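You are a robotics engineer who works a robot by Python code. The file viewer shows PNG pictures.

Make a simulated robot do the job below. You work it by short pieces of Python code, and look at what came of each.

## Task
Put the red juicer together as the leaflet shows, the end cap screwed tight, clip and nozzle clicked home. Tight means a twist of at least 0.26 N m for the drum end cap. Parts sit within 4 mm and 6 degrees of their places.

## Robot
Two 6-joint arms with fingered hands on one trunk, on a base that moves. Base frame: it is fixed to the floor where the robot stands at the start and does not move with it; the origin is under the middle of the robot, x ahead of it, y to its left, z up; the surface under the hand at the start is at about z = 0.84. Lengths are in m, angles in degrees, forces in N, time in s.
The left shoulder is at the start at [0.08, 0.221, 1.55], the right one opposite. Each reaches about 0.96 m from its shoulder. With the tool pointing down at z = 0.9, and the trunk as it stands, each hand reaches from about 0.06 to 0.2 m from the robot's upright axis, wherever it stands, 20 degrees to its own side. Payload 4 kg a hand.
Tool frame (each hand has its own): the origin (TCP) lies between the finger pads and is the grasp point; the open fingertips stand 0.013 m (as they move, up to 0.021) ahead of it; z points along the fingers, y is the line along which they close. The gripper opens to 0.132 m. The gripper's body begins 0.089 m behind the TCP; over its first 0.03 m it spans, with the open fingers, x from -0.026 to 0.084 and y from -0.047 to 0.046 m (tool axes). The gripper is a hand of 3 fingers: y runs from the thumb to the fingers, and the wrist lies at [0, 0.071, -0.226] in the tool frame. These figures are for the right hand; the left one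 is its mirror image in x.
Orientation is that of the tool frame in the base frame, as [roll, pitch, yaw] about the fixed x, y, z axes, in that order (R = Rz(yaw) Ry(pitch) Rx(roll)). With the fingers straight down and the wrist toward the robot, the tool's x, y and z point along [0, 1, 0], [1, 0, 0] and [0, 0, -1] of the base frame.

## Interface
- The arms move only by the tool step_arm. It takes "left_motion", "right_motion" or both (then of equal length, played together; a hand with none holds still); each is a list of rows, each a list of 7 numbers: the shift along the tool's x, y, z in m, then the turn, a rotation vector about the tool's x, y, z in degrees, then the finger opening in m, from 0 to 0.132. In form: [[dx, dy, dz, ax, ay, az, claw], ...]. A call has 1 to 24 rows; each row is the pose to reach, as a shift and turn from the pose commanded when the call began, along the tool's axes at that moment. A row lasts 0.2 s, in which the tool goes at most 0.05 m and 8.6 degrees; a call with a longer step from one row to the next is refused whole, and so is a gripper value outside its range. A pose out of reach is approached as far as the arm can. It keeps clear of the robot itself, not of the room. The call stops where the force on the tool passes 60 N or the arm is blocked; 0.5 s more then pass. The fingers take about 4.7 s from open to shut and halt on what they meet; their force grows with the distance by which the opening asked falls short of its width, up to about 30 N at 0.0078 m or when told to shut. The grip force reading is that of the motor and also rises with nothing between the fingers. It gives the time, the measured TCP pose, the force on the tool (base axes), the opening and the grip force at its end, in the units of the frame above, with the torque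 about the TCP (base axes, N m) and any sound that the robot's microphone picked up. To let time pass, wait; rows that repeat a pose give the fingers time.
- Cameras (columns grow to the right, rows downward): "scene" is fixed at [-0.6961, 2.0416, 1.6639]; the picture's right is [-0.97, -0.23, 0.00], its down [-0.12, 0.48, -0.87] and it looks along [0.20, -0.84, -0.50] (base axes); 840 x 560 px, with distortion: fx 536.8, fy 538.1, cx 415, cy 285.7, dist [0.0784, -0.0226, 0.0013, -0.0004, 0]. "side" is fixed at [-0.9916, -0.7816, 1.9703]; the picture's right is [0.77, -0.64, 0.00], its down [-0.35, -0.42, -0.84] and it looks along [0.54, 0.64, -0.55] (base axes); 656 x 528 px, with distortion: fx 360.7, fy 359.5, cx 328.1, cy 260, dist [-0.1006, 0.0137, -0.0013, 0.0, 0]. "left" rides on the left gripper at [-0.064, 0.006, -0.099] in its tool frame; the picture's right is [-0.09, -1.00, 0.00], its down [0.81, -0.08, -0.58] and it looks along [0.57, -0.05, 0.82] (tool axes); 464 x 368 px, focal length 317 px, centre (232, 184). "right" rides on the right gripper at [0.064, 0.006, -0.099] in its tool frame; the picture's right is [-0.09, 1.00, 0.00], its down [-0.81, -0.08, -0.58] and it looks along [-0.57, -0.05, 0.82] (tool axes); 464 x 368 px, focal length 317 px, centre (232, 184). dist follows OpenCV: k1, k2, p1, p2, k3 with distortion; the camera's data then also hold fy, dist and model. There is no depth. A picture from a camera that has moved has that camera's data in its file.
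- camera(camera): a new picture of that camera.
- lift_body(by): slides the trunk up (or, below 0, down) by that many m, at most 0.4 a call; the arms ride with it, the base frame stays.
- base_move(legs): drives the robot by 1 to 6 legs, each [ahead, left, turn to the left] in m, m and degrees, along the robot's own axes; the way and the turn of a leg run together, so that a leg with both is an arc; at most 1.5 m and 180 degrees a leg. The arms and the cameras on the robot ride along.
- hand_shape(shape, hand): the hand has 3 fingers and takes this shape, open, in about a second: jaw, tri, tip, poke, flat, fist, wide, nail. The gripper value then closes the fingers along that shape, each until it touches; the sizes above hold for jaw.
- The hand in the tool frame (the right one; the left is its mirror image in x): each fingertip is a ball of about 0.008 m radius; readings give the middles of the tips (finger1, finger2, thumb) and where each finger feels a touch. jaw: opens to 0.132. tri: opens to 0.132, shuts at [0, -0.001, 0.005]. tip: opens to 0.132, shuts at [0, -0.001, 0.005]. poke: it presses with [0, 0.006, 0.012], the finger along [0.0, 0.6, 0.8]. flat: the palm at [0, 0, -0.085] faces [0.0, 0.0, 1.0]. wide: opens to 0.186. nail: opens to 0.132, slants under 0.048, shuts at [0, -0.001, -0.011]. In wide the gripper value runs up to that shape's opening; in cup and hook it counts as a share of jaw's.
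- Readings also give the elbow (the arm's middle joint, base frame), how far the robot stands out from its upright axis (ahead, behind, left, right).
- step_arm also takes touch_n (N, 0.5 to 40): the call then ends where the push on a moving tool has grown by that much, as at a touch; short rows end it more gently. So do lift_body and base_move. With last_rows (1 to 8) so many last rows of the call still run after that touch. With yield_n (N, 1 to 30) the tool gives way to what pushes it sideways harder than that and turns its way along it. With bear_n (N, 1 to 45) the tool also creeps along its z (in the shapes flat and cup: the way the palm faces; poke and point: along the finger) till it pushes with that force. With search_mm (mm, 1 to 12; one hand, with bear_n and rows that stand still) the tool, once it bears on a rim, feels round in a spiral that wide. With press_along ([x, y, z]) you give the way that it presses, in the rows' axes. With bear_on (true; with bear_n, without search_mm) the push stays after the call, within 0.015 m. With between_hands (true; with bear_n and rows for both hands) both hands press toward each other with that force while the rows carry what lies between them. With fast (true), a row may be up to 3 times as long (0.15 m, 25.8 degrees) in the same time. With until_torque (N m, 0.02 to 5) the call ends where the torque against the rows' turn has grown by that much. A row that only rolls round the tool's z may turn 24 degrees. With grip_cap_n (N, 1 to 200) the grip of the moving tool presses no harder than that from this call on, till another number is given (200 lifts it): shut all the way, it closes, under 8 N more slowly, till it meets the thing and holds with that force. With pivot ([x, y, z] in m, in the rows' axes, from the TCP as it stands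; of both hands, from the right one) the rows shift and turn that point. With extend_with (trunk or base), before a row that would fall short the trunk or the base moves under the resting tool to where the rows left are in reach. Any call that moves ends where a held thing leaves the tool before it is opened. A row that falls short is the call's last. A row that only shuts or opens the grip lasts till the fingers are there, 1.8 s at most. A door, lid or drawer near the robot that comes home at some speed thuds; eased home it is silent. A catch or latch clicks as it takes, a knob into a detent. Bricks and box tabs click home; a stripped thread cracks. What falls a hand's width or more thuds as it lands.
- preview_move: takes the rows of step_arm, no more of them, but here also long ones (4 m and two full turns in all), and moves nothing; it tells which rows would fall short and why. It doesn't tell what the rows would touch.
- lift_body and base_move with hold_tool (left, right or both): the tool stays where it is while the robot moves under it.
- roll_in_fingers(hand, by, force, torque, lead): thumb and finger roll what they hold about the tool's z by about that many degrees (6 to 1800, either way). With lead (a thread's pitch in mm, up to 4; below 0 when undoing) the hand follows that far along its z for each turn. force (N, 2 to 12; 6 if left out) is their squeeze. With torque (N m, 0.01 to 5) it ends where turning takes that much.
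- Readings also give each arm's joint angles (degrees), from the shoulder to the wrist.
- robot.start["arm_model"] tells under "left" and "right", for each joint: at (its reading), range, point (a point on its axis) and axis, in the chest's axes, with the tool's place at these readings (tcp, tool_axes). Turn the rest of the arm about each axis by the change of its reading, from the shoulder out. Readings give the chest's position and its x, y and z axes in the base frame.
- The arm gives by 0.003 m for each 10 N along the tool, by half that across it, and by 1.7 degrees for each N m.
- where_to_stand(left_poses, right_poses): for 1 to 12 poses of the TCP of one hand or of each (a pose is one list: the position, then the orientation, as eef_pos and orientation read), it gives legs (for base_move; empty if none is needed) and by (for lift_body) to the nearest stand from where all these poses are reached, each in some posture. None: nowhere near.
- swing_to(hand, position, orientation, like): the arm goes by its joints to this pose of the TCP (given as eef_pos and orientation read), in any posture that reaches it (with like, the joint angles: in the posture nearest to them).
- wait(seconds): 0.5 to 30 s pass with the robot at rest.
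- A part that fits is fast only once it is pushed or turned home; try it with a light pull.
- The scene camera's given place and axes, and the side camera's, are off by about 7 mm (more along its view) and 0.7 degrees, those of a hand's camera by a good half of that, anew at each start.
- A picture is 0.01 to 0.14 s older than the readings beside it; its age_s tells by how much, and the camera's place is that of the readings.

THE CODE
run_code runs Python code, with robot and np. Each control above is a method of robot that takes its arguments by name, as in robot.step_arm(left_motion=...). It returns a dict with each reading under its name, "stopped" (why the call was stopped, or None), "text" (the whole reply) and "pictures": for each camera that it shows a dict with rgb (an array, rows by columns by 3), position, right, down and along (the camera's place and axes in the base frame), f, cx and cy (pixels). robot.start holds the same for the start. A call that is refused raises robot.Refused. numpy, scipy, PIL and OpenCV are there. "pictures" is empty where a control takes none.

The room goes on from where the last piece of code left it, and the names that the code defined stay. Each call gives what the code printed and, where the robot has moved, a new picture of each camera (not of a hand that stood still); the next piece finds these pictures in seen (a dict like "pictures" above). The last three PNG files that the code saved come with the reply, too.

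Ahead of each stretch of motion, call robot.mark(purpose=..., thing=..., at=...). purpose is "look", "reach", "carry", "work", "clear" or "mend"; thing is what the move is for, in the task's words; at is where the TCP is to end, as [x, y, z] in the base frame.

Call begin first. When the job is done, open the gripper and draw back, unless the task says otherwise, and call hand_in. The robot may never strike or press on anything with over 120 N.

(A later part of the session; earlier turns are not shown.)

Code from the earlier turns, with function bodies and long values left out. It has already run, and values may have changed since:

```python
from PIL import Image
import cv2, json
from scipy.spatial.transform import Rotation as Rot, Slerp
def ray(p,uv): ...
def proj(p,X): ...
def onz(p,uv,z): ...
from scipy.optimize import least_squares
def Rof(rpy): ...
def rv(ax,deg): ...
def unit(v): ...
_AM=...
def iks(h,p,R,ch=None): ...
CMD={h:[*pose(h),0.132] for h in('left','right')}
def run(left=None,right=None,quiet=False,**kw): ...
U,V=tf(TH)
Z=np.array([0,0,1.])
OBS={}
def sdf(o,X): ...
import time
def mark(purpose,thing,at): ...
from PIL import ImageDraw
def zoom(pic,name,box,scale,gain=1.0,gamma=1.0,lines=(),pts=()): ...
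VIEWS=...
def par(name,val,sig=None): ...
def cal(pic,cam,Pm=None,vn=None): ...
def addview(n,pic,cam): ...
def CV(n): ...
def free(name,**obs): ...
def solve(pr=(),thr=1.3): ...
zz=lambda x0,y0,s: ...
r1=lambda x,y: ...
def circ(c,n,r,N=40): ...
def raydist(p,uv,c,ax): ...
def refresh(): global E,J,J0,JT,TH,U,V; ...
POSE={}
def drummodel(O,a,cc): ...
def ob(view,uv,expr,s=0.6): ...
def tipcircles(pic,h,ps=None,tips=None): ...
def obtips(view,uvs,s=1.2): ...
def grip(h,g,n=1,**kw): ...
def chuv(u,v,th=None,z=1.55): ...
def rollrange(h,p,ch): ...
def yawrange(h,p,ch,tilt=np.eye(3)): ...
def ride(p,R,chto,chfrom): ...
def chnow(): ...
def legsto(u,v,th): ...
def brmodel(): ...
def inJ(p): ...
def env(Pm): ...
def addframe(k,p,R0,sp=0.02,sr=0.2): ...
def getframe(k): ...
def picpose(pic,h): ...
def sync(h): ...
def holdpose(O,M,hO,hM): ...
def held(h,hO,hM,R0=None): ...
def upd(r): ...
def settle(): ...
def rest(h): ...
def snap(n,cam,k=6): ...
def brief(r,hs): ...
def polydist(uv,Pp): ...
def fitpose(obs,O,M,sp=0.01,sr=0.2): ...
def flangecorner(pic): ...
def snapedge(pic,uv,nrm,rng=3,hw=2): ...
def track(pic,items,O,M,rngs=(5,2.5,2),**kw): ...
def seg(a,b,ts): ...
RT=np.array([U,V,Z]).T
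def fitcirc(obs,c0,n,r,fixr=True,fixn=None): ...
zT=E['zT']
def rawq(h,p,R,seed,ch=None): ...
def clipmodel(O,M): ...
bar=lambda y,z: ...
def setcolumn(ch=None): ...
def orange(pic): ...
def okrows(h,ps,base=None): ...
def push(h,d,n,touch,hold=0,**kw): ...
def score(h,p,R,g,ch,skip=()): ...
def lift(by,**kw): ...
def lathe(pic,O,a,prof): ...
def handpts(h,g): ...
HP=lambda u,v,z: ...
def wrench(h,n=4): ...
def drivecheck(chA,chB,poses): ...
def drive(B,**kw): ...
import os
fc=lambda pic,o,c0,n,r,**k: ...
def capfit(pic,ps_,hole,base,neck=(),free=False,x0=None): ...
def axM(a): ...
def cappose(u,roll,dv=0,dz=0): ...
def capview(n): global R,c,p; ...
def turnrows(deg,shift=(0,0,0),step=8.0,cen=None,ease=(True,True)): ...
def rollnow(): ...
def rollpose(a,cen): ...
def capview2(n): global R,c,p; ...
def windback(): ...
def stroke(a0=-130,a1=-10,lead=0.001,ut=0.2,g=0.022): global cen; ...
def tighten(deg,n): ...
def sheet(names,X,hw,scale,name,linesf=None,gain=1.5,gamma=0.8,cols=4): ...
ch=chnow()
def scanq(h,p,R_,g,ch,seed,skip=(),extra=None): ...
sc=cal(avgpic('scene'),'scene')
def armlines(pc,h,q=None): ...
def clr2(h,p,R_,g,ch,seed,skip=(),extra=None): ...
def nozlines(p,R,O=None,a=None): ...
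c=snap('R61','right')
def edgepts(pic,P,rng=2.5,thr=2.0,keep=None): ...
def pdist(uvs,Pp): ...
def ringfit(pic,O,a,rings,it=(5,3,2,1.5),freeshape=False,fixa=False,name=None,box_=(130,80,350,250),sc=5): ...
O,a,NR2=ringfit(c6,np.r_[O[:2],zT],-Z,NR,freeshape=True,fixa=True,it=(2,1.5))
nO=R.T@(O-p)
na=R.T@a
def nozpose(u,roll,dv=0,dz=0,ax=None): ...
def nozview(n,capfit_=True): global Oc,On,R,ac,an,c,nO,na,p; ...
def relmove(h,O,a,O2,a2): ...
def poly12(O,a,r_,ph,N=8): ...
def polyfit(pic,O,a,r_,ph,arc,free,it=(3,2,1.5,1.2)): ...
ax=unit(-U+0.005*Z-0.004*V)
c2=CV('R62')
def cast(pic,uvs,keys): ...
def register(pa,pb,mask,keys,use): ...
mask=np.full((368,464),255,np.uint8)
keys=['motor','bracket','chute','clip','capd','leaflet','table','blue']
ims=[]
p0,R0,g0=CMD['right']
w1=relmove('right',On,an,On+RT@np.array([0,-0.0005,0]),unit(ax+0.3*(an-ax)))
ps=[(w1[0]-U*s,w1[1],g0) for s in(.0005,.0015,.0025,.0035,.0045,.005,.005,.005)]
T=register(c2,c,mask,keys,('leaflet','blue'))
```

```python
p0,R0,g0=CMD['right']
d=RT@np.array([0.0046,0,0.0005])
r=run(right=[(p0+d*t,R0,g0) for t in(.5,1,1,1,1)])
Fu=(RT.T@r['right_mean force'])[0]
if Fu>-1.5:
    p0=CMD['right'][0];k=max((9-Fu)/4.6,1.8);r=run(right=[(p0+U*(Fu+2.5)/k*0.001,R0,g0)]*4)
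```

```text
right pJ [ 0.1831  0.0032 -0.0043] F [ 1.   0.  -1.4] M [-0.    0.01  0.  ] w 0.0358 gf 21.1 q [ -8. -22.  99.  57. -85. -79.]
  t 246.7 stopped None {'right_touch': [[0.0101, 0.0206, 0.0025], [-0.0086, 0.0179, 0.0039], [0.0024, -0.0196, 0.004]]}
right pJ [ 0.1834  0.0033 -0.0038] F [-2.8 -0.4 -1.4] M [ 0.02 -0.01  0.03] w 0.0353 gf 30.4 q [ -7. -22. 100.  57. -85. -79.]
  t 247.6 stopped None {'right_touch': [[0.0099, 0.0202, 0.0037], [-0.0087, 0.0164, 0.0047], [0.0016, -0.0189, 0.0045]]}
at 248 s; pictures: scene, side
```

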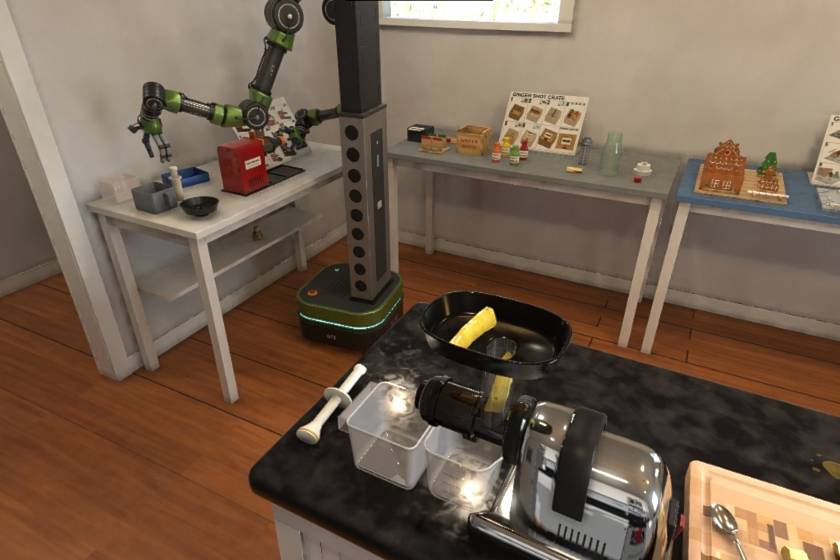

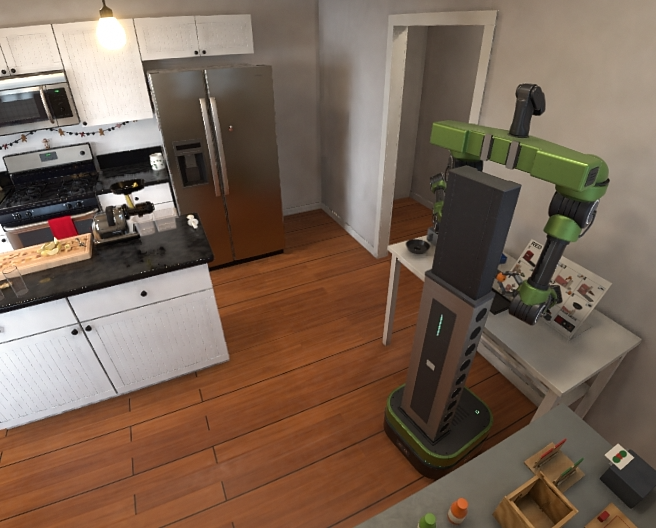

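```python
HP=np.array([0.582,0.284,0.87]);print(inJ(HP))
def views(X,dmax=0.7,m=10):
    o=[]
    for n in VIEWS:
        pc=CV(n);uv=proj(pc,X)[0];d=(X-pc['position'])@pc['along'];H,W=pc['rgb'].shape[:2]
        if 0<d<dmax and m<uv[0]<W-m and m<uv[1]<H-m: o.append(n);print(n,uv.round(0),round(d,3),inJ(pc['position']))
    return o
views(HP);print([n for n in VIEWS if n[0]!='R'])
names=[n for n in VIEWS if n[0]=='L']
W=Image.new('RGB',(464*3,368*3))
for i,n in enumerate(names[:9]):
    im=Image.fromarray((np.clip(CV(n)['rgb']/255*1.3,0,1)**.7*255).astype(np.uint8));ImageDraw.Draw(im).text((3,3),n,fill=(255,0,255));W.paste(im,(464*(i%3),368*(i//3)))
W.save('a.png')
zoom(sc,'b.png',(90,155,230,230),10,gain=1.5,gamma=0.7)
```

```text
[-0.3781 -0.0503 -0.1239]
R2 [118. 227.] 0.602 [ 0.1789 -0.0511  0.2013]
L2 [ 72. 230.] 0.341 [-0.4928  0.0418  0.2326]
R3 [ 50. 124.] 0.232 [-0.2329  0.0235  0.0932]
R5 [222. 158.] 0.652 [0.1886 0.0011 0.2004]
R6 [213. 148.] 0.603 [0.1671 0.002  0.1403]
R7 [213. 112.] 0.596 [0.1618 0.0064 0.158 ]
R8 [216. 122.] 0.598 [0.164  0.0069 0.1508]
R9 [213. 117.] 0.583 [0.1684 0.0082 0.1086]
R10 [209.  99.] 0.562 [0.1692 0.0067 0.0683]
R11 [209. 101.] 0.561 [0.1675 0.0078 0.0687]
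R15 [283. 291.] 0.526 [ 0.0741 -0.0059  0.2067]
L6 [78. 80.] 0.311 [-0.4599  0.1065  0.19  ]
R16 [263. 274.] 0.536 [0.0857 0.0096 0.183 ]
R17 [264. 287.] 0.517 [0.0831 0.0078 0.1632]
R18 [265. 286.] 0.519 [0.0837 0.0086 0.1647]
R19 [264. 278.] 0.529 [0.0833 0.007  0.1789]
R20 [268. 286.] 0.517 [0.0827 0.0086 0.1634]
R21 [383. 251.] 0.438 [ 0.0448  0.1746 -0.0037]
R22 [401. 286.] 0.41 [ 0.0451  0.173  -0.0572]
R23 [387. 260.] 0.43 [ 0.044   0.1748 -0.0204]
L7 [ 47. 107.] 0.254 [-0.4606  0.1046  0.1203]
R24 [402. 285.] 0.411 [ 0.0454  0.174  -0.0564]
L8 [ 24. 126.] 0.225 [-0.4608  0.1044  0.0846]
R25 [394. 291.] 0.435 [ 0.0744  0.1741 -0.0553]
R26 [439. 338.] 0.372 [ 0.0315  0.1816 -0.0314]
R27 [416. 313.] 0.4 [0.0346 0.1808 0.0042]
R31 [260. 350.] 0.554 [0.2029 0.0263 0.0983]
R32 [260. 357.] 0.574 [0.2333 0.0254 0.0985]
R33 [260. 356.] 0.573 [0.2327 0.0271 0.0977]
R34 [259. 350.] 0.556 [0.2049 0.0281 0.1002]
R35 [260. 350.] 0.561 [0.2117 0.0273 0.0991]
R36 [268. 345.] 0.515 [0.0826 0.1718 0.151 ]
L9 [124. 298.] 0.453 [-0.7562  0.1364  0.1542]
R52 [194.  75.] 0.63 [ 0.2639 -0.0096  0.0667]
R54 [201.  80.] 0.634 [ 0.2632 -0.0063  0.0648]
R55 [201.  80.] 0.631 [ 0.2591 -0.0066  0.066 ]
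R56 [191.  73.] 0.622 [ 0.2578 -0.0173  0.0645]
R57 [196.  78.] 0.627 [ 0.2584 -0.0106  0.065 ]
R58 [178.  56.] 0.642 [ 0.2987 -0.0344  0.0585]
R62 [144.  55.] 0.631 [ 0.312  -0.049   0.0107]
R63 [145.  53.] 0.619 [ 0.2994 -0.0481  0.0105]
R64 [146.  39.] 0.609 [ 0.2967 -0.0547  0.0158]
R65 [146.  39.] 0.609 [ 0.2971 -0.0537  0.0158]
R66 [145.  38.] 0.605 [ 0.2946 -0.0518  0.0145]
R67 [148.  34.] 0.6 [ 0.29   -0.0542  0.0174]
['L0', 'L2', 'S', 'D', 'L5', 'L6', 'L7', 'L8', 'L9']
at 248 s; pictures: a.png, b.png
```

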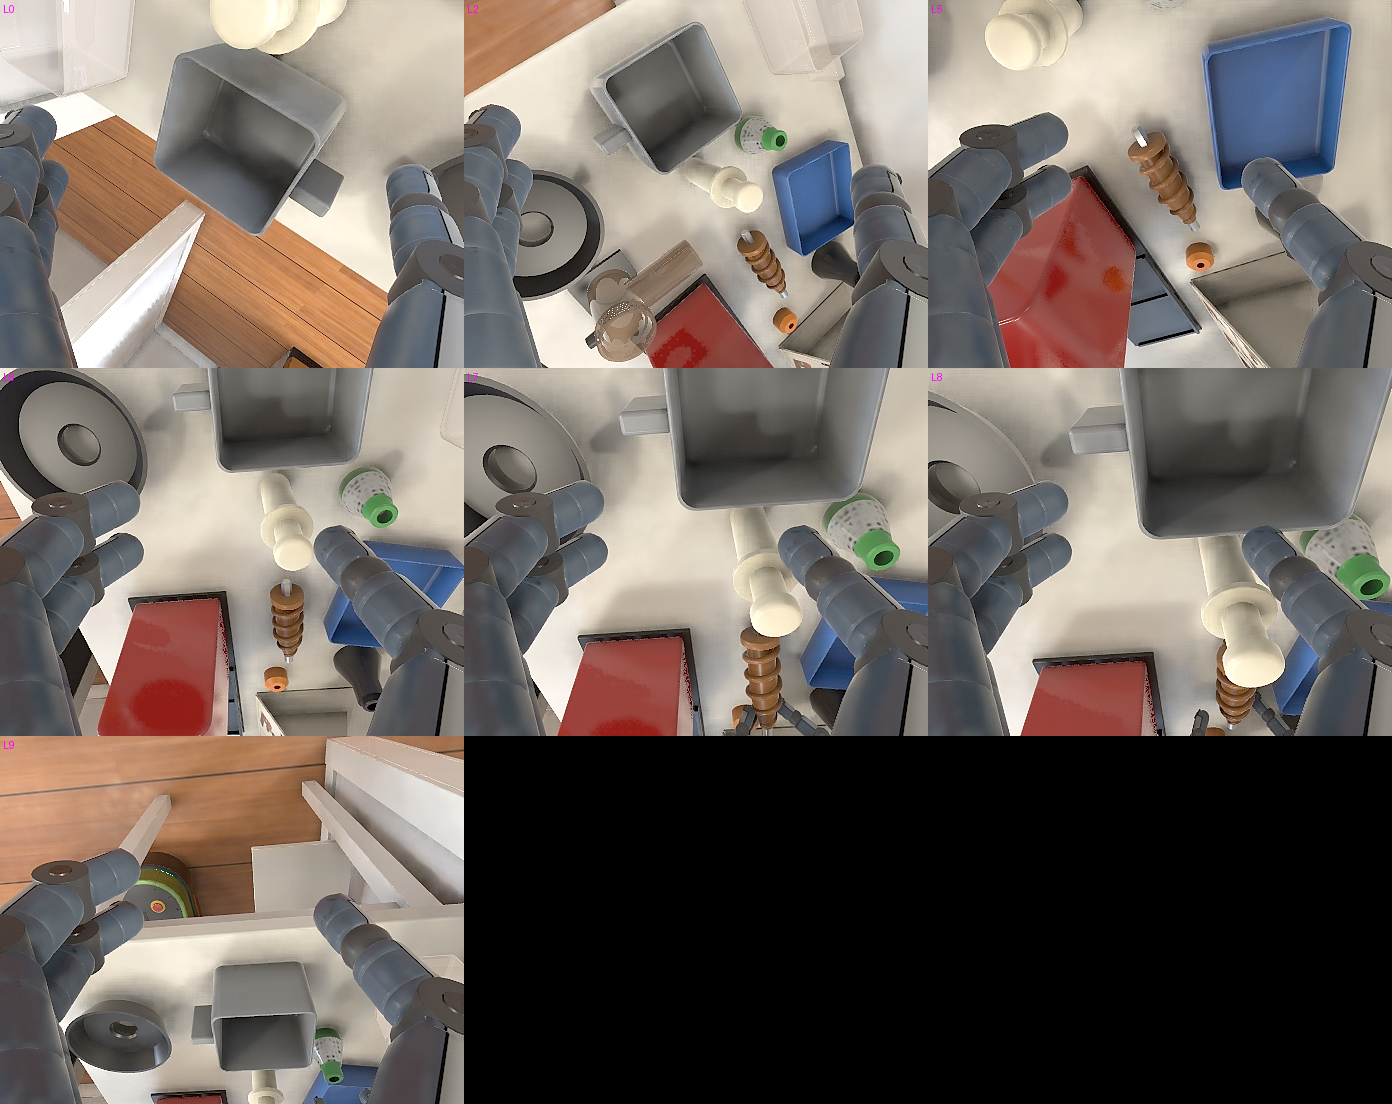

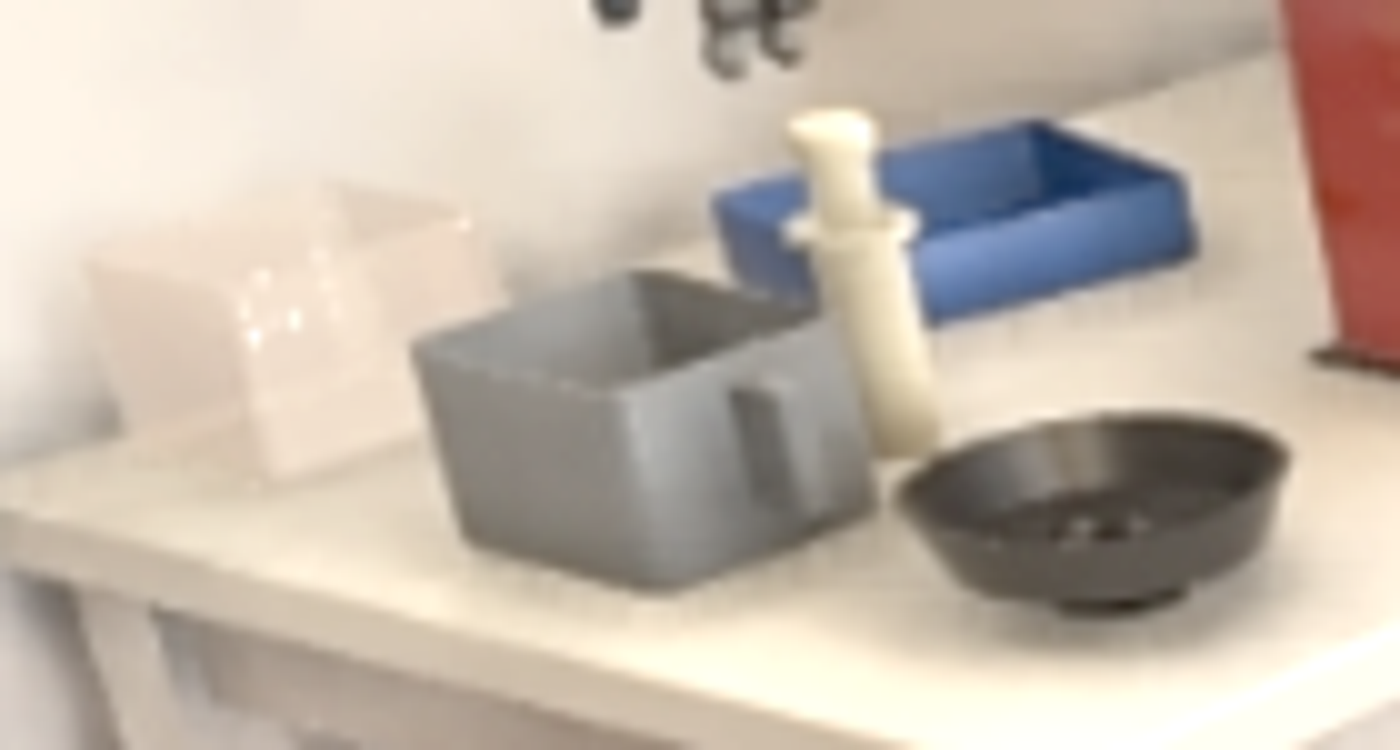

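```python
HO=np.array([0.582,0.284,zT])
bk=sheet(['L6','L2','L9','R3'],HO+0.03*Z,85,3.5,'a.png',lambda pc:[circ(HO+.043*Z,Z,.068)],gain=2,cols=2)
```

```text
at 248 s; pictures: a.png
```

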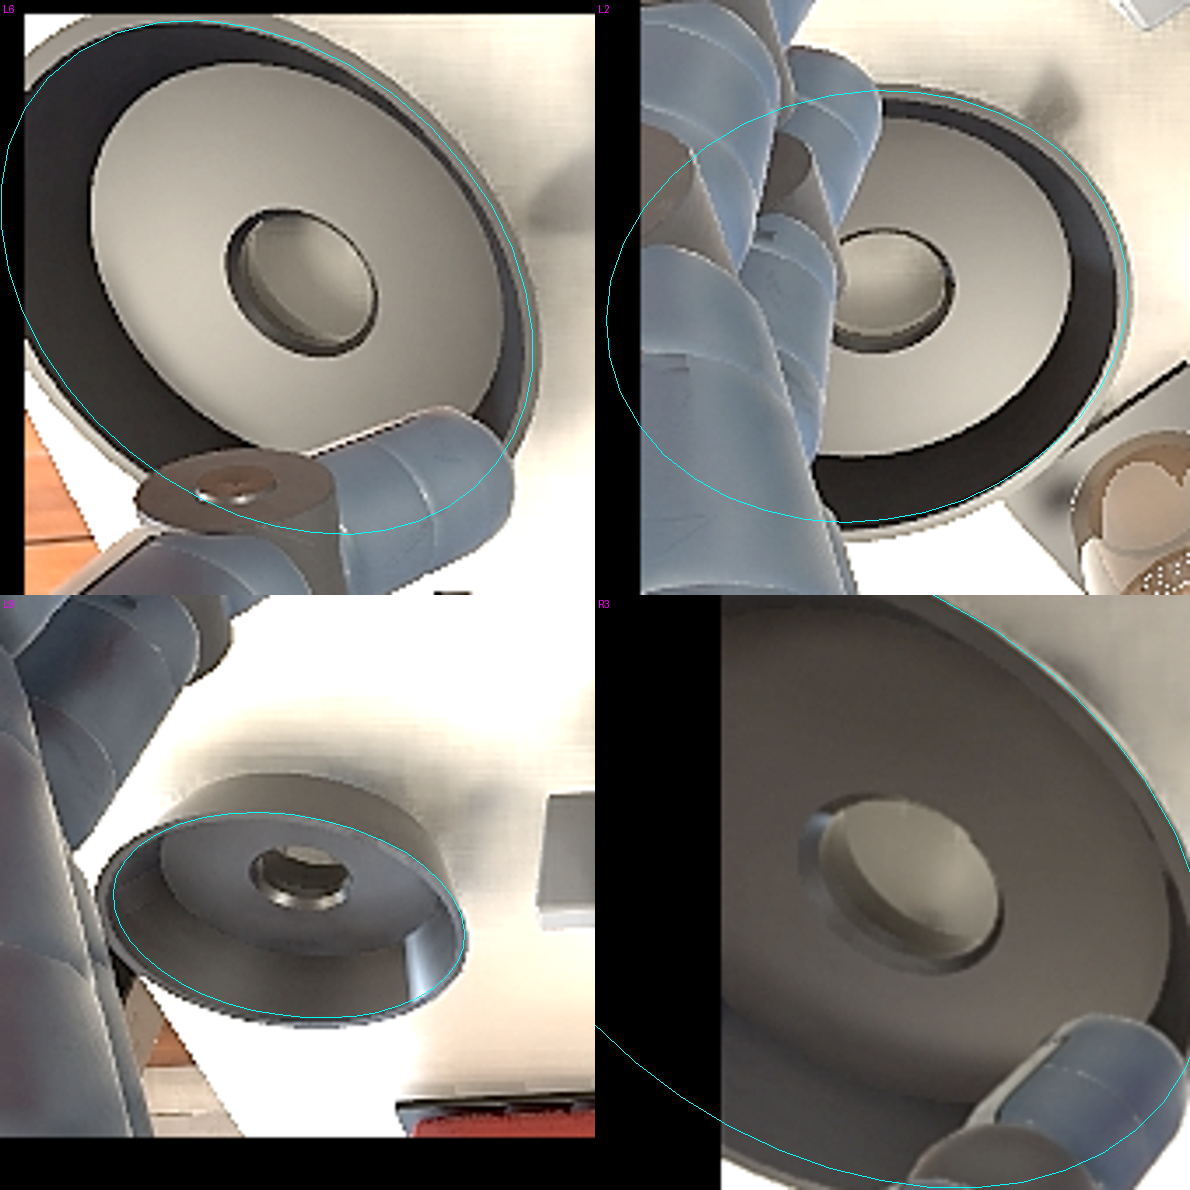

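```python
P=lambda L:[bk(*x) for x in L]
sets={'rimout':[(543,345),(500,195),(420,90),(300,22),(40,58),(25,368),(100,460),(1134,290),(1090,165),(980,95),(880,541),(1000,505),(1100,400),(95,895),(468,940),(330,1028),(200,1005),(430,1002),(140,832)],
'rimin':[(525,350),(480,200),(400,95),(200,21),(60,58),(30,345),(110,448),(1118,290),(1070,165),(900,98),(860,523),(1000,487),(1085,392)],
'floor':[(90,205),(225,62),(503,310),(400,122),(150,365),(250,446),(125,100),(1072,280),(900,118),(865,458),(1010,400),(1030,170),(161,860),(330,955),(220,928),(447,900),(1166,985),(940,1103)],
'hole':[(224,260),(378,300),(285,207),(320,358),(955,287),(885,227),(875,353),(250,872),(352,885),(305,909),(295,844),(798,858),(1005,910),(870,793),(935,975)]}
for k,L in sets.items():
    cc,rr,e=fitcirc(P(L),HO+0.03*Z,Z,.05 if k!='hole' else .02,fixr=False);print(k,inJ(cc),round(cc[2]-zT,4),round(rr,4),e)
L=[(262,222),(262,262),(290,315),(340,340),(850,322),(880,332),(910,328),(285,857),(310,866),(330,866),(850,850),(880,915),(940,940)]
for h in(0,):
    cc,rr,e=fitcirc(P(L),HO+h*Z,Z,.022,fixr=False,fixn=True);print('sleeve in',inJ(cc),round(rr,4),e)
```

```text
rimout [-0.3775 -0.0519 -0.108 ] 0.0436 0.0728 1.9
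rimin [-0.378  -0.0536 -0.1111] 0.0405 0.0687 1.6
floor [-0.3789 -0.0518 -0.1297] 0.022 0.0565 2.2
hole [-0.3794 -0.0518 -0.1288] 0.0229 0.0209 1.0
sleeve in [-0.3794 -0.0498 -0.1517] 0.0246 3.2
at 248 s; pictures: none, as the robot has not moved
```

```python
HO=J(-0.379,-0.052,0);HO[2]=zT
v1=views(J(-0.42,0.36,-0.11),0.9,20)
GJ=J(-0.417,0.144,-0.11)
bk=sheet(['L0','L2','L9','L7'],GJ-0.015*V,115,3,'a.png',None,gain=1.5,cols=2)
```

```text
R2 [170.  47.] 0.714 [ 0.1789 -0.0511  0.2013]
L0 [65. 27.] 0.315 [-0.2767  0.0797  0.1185]
R5 [419. 127.] 0.657 [0.1886 0.0011 0.2004]
R6 [422. 109.] 0.615 [0.1671 0.002  0.1403]
R7 [429.  71.] 0.595 [0.1618 0.0064 0.158 ]
R8 [431.  80.] 0.596 [0.164  0.0069 0.1508]
R9 [434.  74.] 0.583 [0.1684 0.0082 0.1086]
R10 [437.  56.] 0.565 [0.1692 0.0067 0.0683]
R11 [437.  57.] 0.564 [0.1675 0.0078 0.0687]
R15 [ 50. 326.] 0.56 [ 0.0741 -0.0059  0.2067]
R16 [ 22. 317.] 0.537 [0.0857 0.0096 0.183 ]
R19 [ 21. 322.] 0.532 [0.0833 0.007  0.1789]
R20 [ 20. 332.] 0.521 [0.0827 0.0086 0.1634]
L9 [432. 267.] 0.398 [-0.7562  0.1364  0.1542]
R40 [156. 143.] 0.829 [ 0.3216 -0.0632 -0.0159]
R41 [151. 154.] 0.787 [ 0.2694 -0.0646 -0.0139]
R42 [151. 159.] 0.769 [ 0.2474 -0.0631 -0.0167]
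R43 [149. 159.] 0.768 [ 0.2466 -0.0639 -0.0158]
R44 [154. 150.] 0.804 [ 0.2899 -0.064  -0.0157]
R48 [105. 112.] 0.779 [ 0.3301 -0.051  -0.0419]
R49 [ 96. 124.] 0.735 [ 0.2739 -0.0543 -0.042 ]
R50 [ 95. 124.] 0.726 [ 0.2645 -0.0529 -0.0407]
R51 [233. 173.] 0.815 [ 0.264  -0.0641  0.0189]
R52 [385.  78.] 0.688 [ 0.2639 -0.0096  0.0667]
R53 [104. 120.] 0.732 [ 0.2631 -0.0553 -0.0388]
R54 [395.  81.] 0.68 [ 0.2632 -0.0063  0.0648]
R55 [395.  82.] 0.677 [ 0.2591 -0.0066  0.066 ]
R56 [376. 105.] 0.706 [ 0.2578 -0.0173  0.0645]
R57 [387.  93.] 0.69 [ 0.2584 -0.0106  0.065 ]
R58 [335. 133.] 0.787 [ 0.2987 -0.0344  0.0585]
R62 [236. 200.] 0.846 [ 0.312  -0.049   0.0107]
R63 [237. 201.] 0.835 [ 0.2994 -0.0481  0.0105]
R64 [239. 189.] 0.837 [ 0.2967 -0.0547  0.0158]
R65 [239. 189.] 0.837 [ 0.2971 -0.0537  0.0158]
R66 [239. 189.] 0.834 [ 0.2946 -0.0518  0.0145]
R67 [241. 186.] 0.831 [ 0.29   -0.0542  0.0174]
at 248 s; pictures: a.png
```

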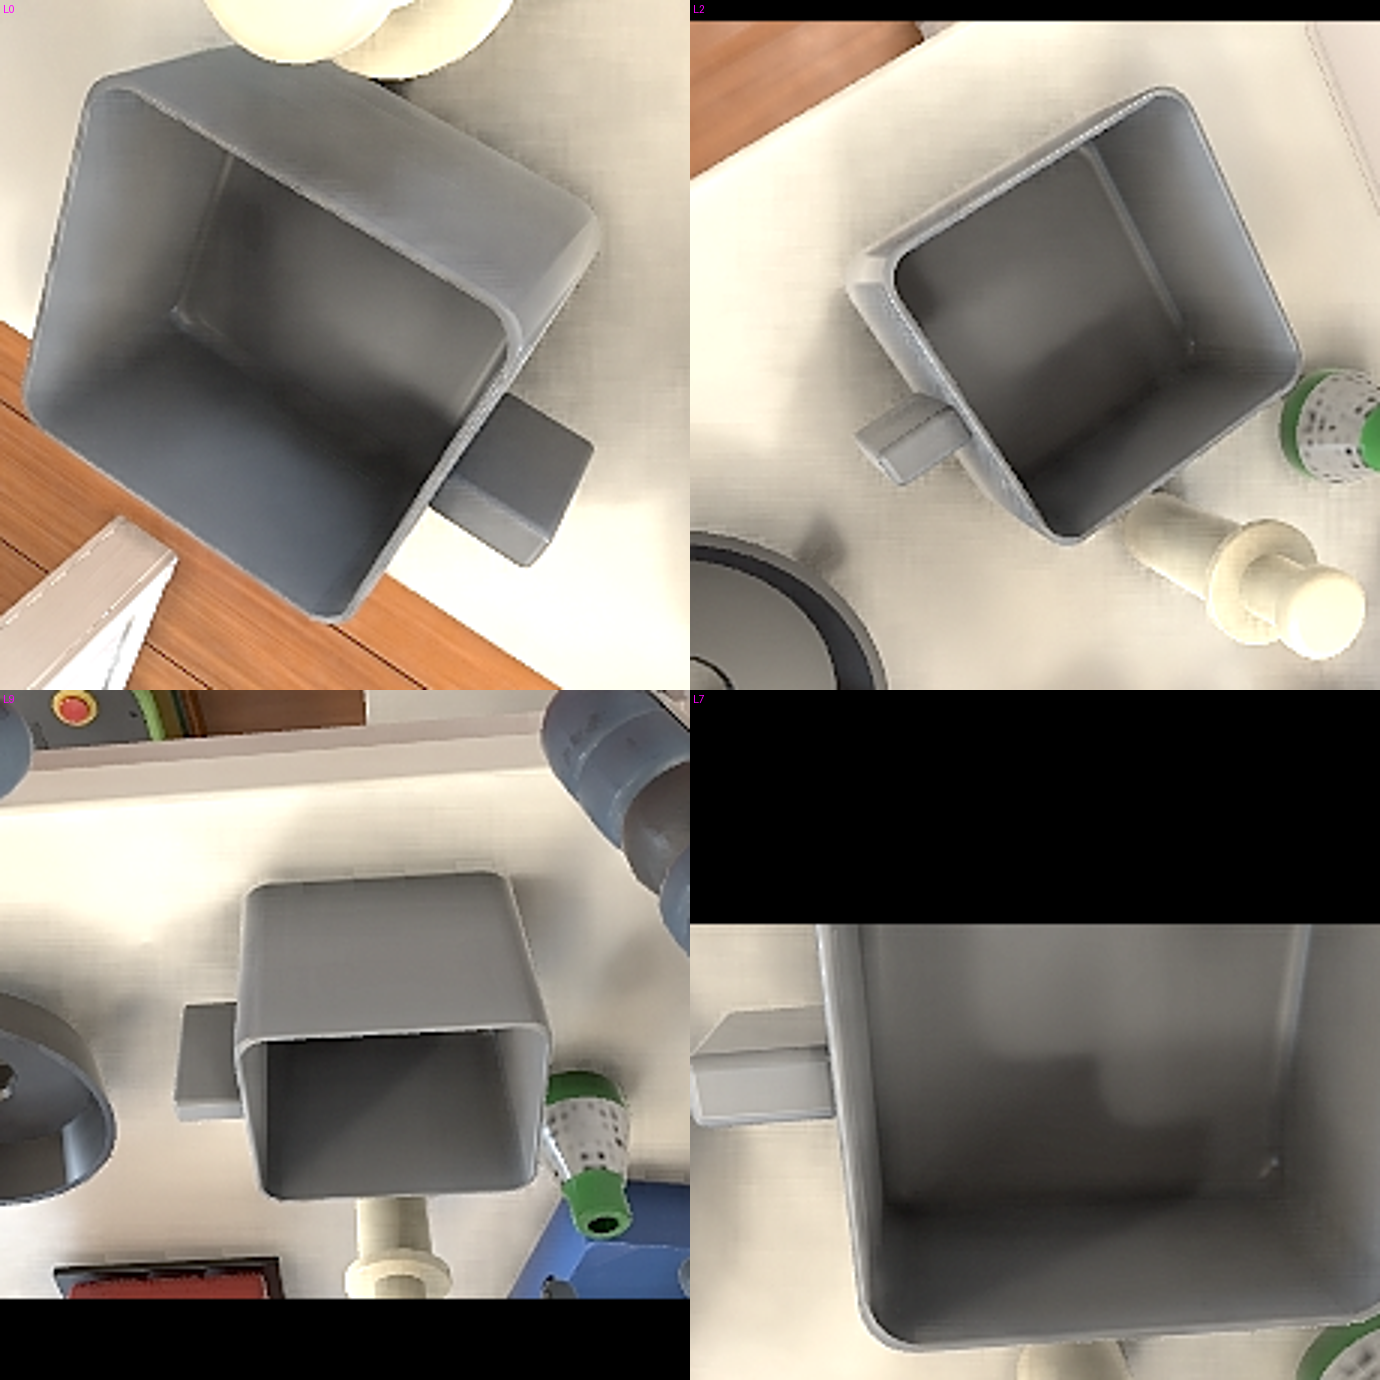

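```python
def rrect(a,b,rc,z):
    o=[]
    for sx,sy,t0 in((1,1,0),(-1,1,90),(-1,-1,180),(1,-1,270)):
        t=np.radians(t0+np.linspace(0,90,5));o+=list(np.c_[sx*(a-rc)+rc*np.cos(t),sy*(b-rc)+rc*np.sin(t),z+0*t])
    return np.array(o+[o[0]])
def jugparts(S):
    a,b,H,hw,hl,h0,h1=S
    return {'rim':rrect(a,b,.009,H),'base':rrect(a,b,.009,0.002),'ht':np.array([[-hw,-b,h1],[-hw,-b-hl,h1],[hw,-b-hl,h1],[hw,-b,h1]]),'hb':np.array([[-hw,-b,h0],[-hw,-b-hl,h0],[hw,-b-hl,h0],[hw,-b,h0]]),
            'hl':np.array([[-hw,-b-hl,h0],[-hw,-b-hl,h1]]),'hr':np.array([[hw,-b-hl,h0],[hw,-b-hl,h1]])}
G={'rim':[(70,170),(38,320),(110,477),(250,578),(385,560),(480,422),(200,128),(400,238),(1000,175),(1100,117),(1225,180),(1280,300),(1250,428),(1130,507),(1010,480),(920,340),(300,1036),(480,1026),(547,1100),(350,1197),(480,1191),(250,1160),(1000,1348),(1250,1330),(850,1250),(822,980)],
'base':[(420,100),(540,168),(560,300),(950,205),(1080,122),(880,350),(330,880),(440,874)],
'ht':[(470,532),(500,552),(535,556),(500,510),(935,463),(895,472),(205,1119),(205,1101),(760,1122),(760,1053),(697,1090)],
'hb':[(550,418),(885,410),(210,1003),(780,1009)],'hr':[(572,492)],'hl':[(868,447),(180,1050),(712,1037)]}
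GO_={k:[bk(*x) for x in L] for k,L in G.items()}
def res(x):
    M=RT@rv(Z,x[2]*1e3);O=J(x[0],x[1],0);O[2]=zT;pt=jugparts(x[3:])
    return np.concatenate([polydist(np.array(uv),proj(pc,O+pt[k]@M.T)) for k,L in GO_.items() for pc,uv in L])
s=least_squares(res,[-0.417,0.144,0,.052,.058,.08,.007,.024,.02,.07],x_scale=.001,loss='soft_l1');print(s.x.round(4),np.abs(s.fun).max().round(1));GX=s.x.copy()
for n in('R52','R54','R56','R57'):
    pass
zoom(CV('R54'),'a.png',(90,190,340,368),5,gain=4,gamma=.7)
zoom(CV('R6'),'b.png',(0,0,464,368),3,gain=2.5,gamma=.7)
bk=sheet(['L0','L2','R6','R54','R15','R49'],J(-0.42,0.36,-0.11),70,3.5,'c.png',None,gain=1.0,gamma=1,cols=3)
```

```text
[-0.417   0.1445 -0.001   0.0557  0.0583  0.0835  0.0061  0.0285  0.025   0.0748] 2.5
at 248 s; pictures: a.png, b.png, c.png
```

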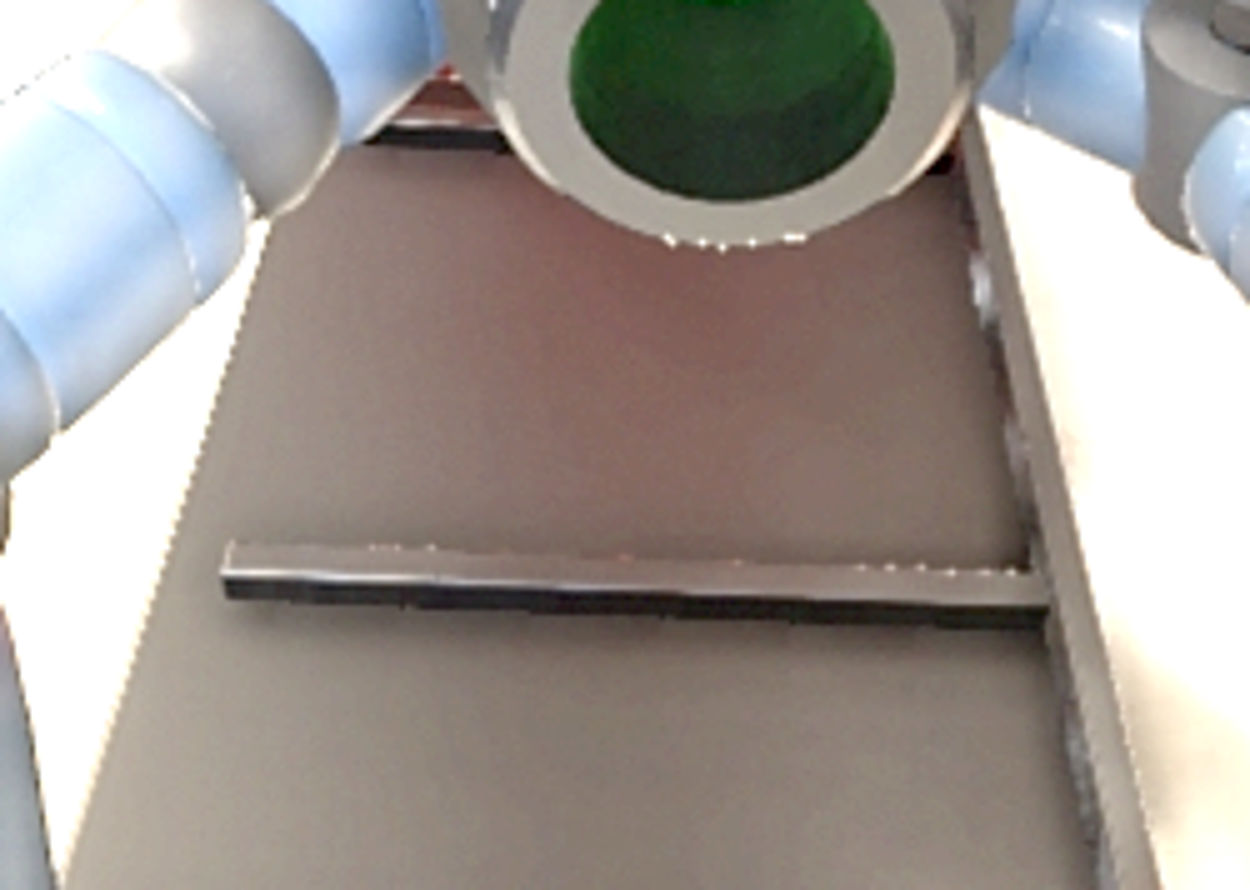

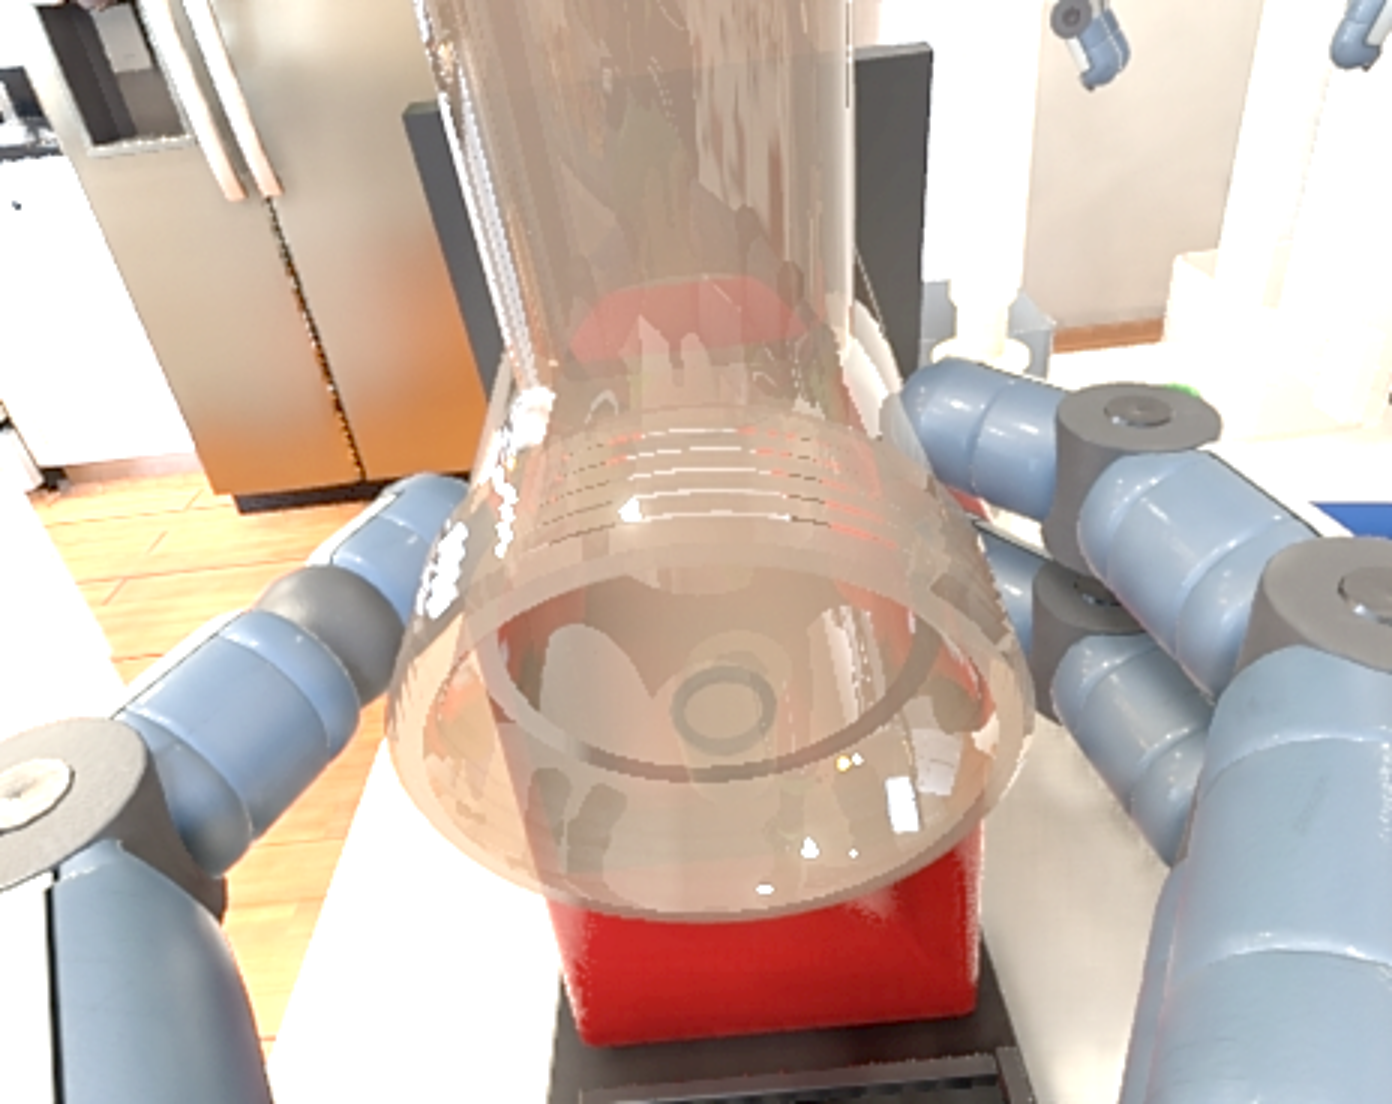

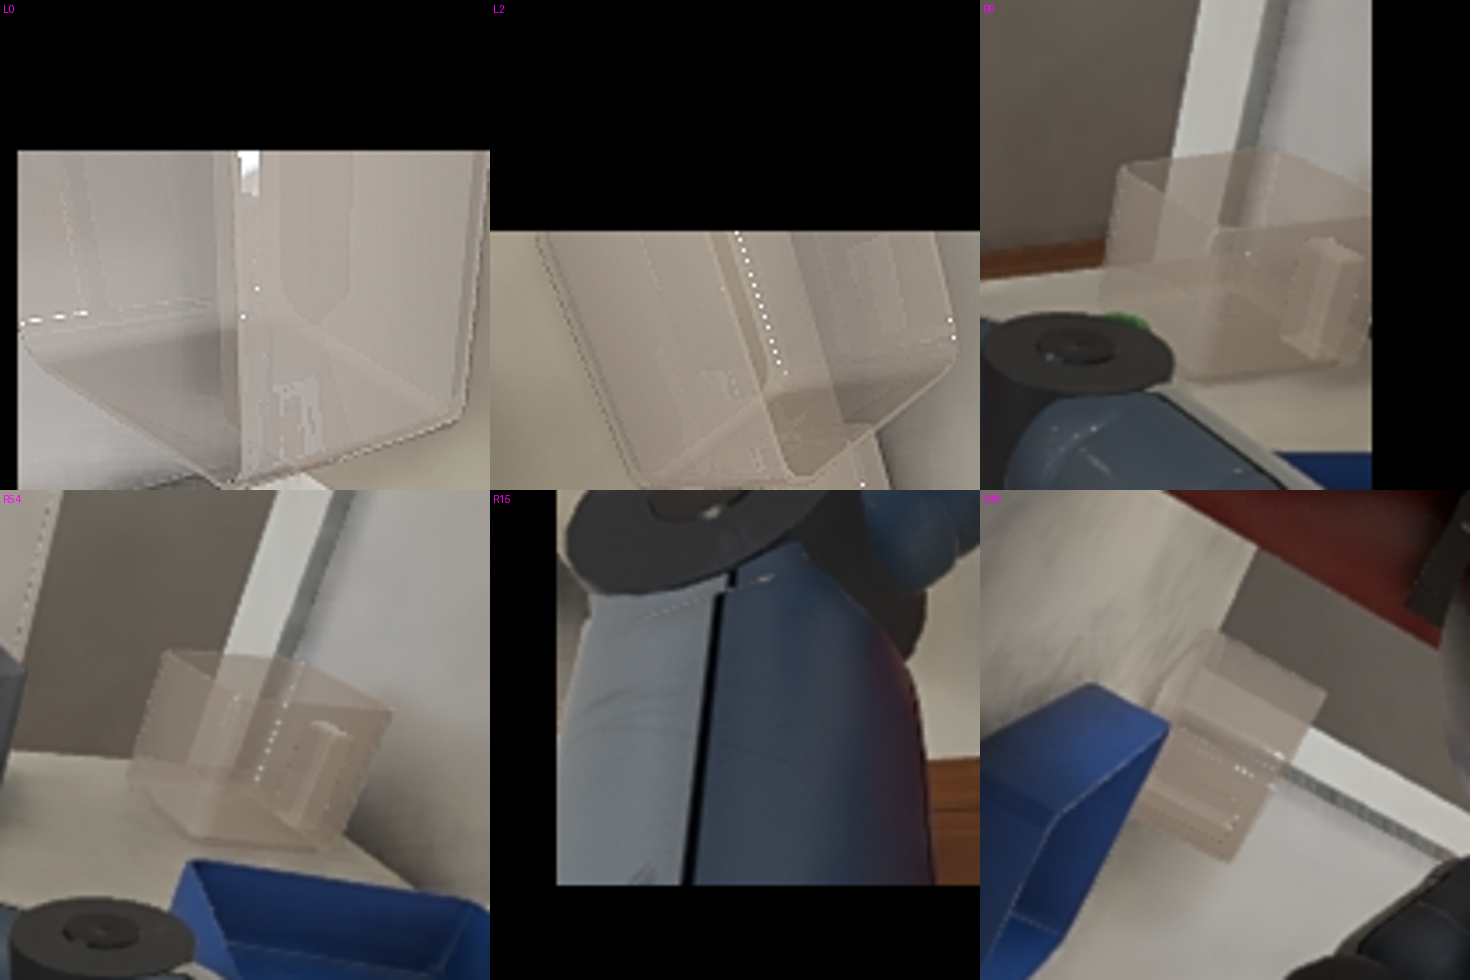

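```python
G={'rim':[(200,652),(260,655),(320,674),(370,699),(300,705),(360,709),(190,666),(230,690),(1160,160),(1240,151),(1330,172),(1260,226),(1340,219),(1160,192),(239,300),(241,430),(735,305),(775,422),(942,270),(952,320),(920,395),(840,455),(80,390),(170,455)],
'base':[(150,802),(180,832),(240,849),(300,851),(1230,381),(1320,370),(471,350),(482,220),(400,442),(560,300),(615,435)],
'ht':[(340,733),(320,729),(340,726),(1348,253),(1320,248),(1348,244)],'hr':[(330,780),(1350,300)],'hl':[(312,780),(1322,305)],'hb':[(298,829),(1322,357)]}
CO_={k:[bk(*x) for x in L] for k,L in G.items()}
def res(x):
    M=RT@rv(Z,x[2]*1e3);O=J(x[0],x[1],0);O[2]=zT;pt=jugparts(np.r_[x[3:6],GX[6:]])
    return np.concatenate([polydist(np.array(uv),proj(pc,O+pt[k]@M.T)) for k,L in CO_.items() for pc,uv in L])
s=least_squares(res,[-0.42,0.36,0.095,.05,.058,.083],x_scale=.001,loss='soft_l1');print(s.x.round(4),np.abs(s.fun).max().round(1));CX=np.r_[s.x,GX[6:]]
def juglines(x):
    M=RT@rv(Z,x[2]*1e3);O=J(x[0],x[1],0);O[2]=zT;return [O+v@M.T for v in jugparts(x[3:]).values()]
bk2=sheet(['L0','L2','R6','R54','R57','R49'],J(-0.42,0.36,-0.11),70,3,'c.png',lambda pc:juglines(CX),gain=1.0,gamma=1,cols=3)
f=zz(90,190,5);pc=CV('R54')
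for nm,uv,z in(('rib1 base +u side front',(345,146),.005),('rib1 base back',(950,177),.005),('rib2 base +u front',(226,599),.005),('rib2 base back',(1045,630),.005),('rib2 top -u front',(229,542),.011),('rib2 top +u front',(222,574),.011),('rib2 top -u back',(1030,573),.011),('back rib base',(1090,880),.005),('plate front',(265,225),.005),('plate front',(65,880),.005),('back outer',(1160,880),.011)):
    print(nm,inJ(onz(pc,f(*uv),zT+z)))
vv=views(J(0.24,0,-0.145),0.7)
```

```text
[-0.4076  0.3588  0.0879  0.0456  0.0609  0.0801] 5.8
rib1 base +u side front [ 0.0216 -0.0619 -0.1467]
rib1 base back [ 0.0215  0.0596 -0.1467]
rib2 base +u front [ 0.1227 -0.0608 -0.1467]
rib2 base back [ 0.1226  0.0606 -0.1467]
rib2 top -u front [ 0.1174 -0.0611 -0.1407]
rib2 top +u front [ 0.1227 -0.0608 -0.1407]
rib2 top -u back [ 0.1172  0.0581 -0.1407]
back rib base [ 0.1588  0.06   -0.1467]
plate front [ 0.0449 -0.0725 -0.1467]
plate front [ 0.1627 -0.071  -0.1467]
back outer [ 0.1615  0.0672 -0.1407]
R0 [ 98. 255.] 0.345 [-0.0394  0.1032  0.094 ]
L5 [238. 336.] 0.62 [-0.3082  0.2424  0.1912]
R28 [167.  51.] 0.234 [0.3082 0.029  0.1021]
at 248 s; pictures: c.png
```

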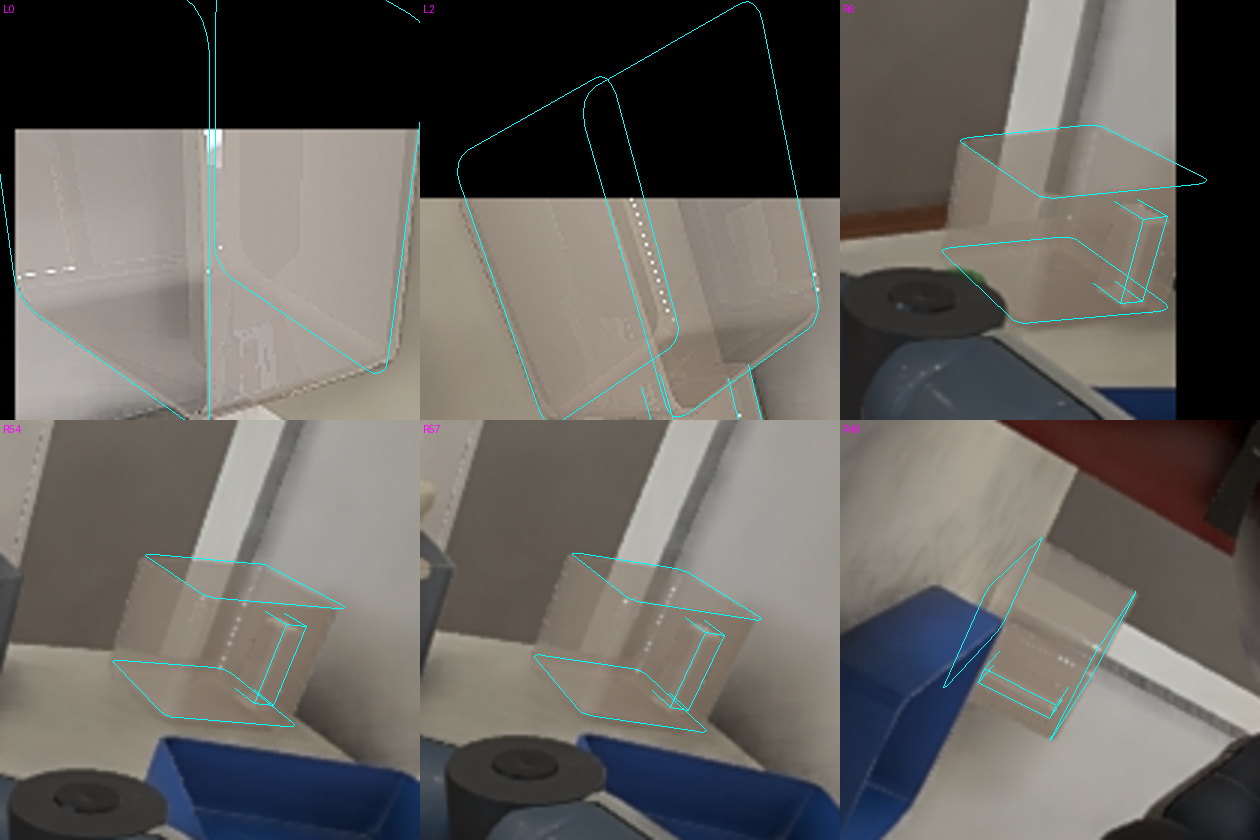

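```python
print(_AM['left']['rg'],_AM['right']['rg']);print(inJ(chnow()[0]),inJ(np.zeros(3)))
for k in ('wall','table','column','blue','bin','jug','jughandle','hopper','pusher','pusher2'): print(k,inJ(OBS[k][1]),OBS[k][2])
t=time.time();iks('left',HO+0.04*Z,Rof([180,0,-90]),ch);print(time.time()-t)
```

```text
[[-107.  107.]
 [ -66.  124.]
 [   2.  147.]
 [-164.  164.]
 [-115.  115.]
 [-172.  172.]] [[-107.  107.]
 [ -66.  124.]
 [   2.  147.]
 [-164.  164.]
 [-115.  115.]
 [-172.  172.]]
[ 0.2593 -0.2774  0.5227] [ 0.0408 -0.5442 -0.9939]
wall [-0.5321  0.5723  0.2061] [0.1 2.  1.2]
table [ 0.0864  0.1278 -0.1839] [0.31 0.62 0.03]
column [ 0.2735 -0.3864 -0.0939] [0.1   0.085 0.7  ]
blue [-0.133   0.2965 -0.134 ] [0.08  0.065 0.018]
bin [-0.4167  0.3609 -0.1089] [0.08  0.045]
jug [-0.417  0.144 -0.112] [0.058 0.062 0.04 ]
jughandle [-0.417  0.068 -0.115] [0.008 0.016 0.028]
hopper [-0.3785 -0.0502 -0.1289] [0.072 0.025]
pusher [-0.3091  0.143  -0.0854] [0.0175 0.0685]
pusher2 [-0.3091  0.143  -0.0579] [0.025 0.006]
0.006932258605957031
at 248 s; pictures: none, as the robot has not moved
```

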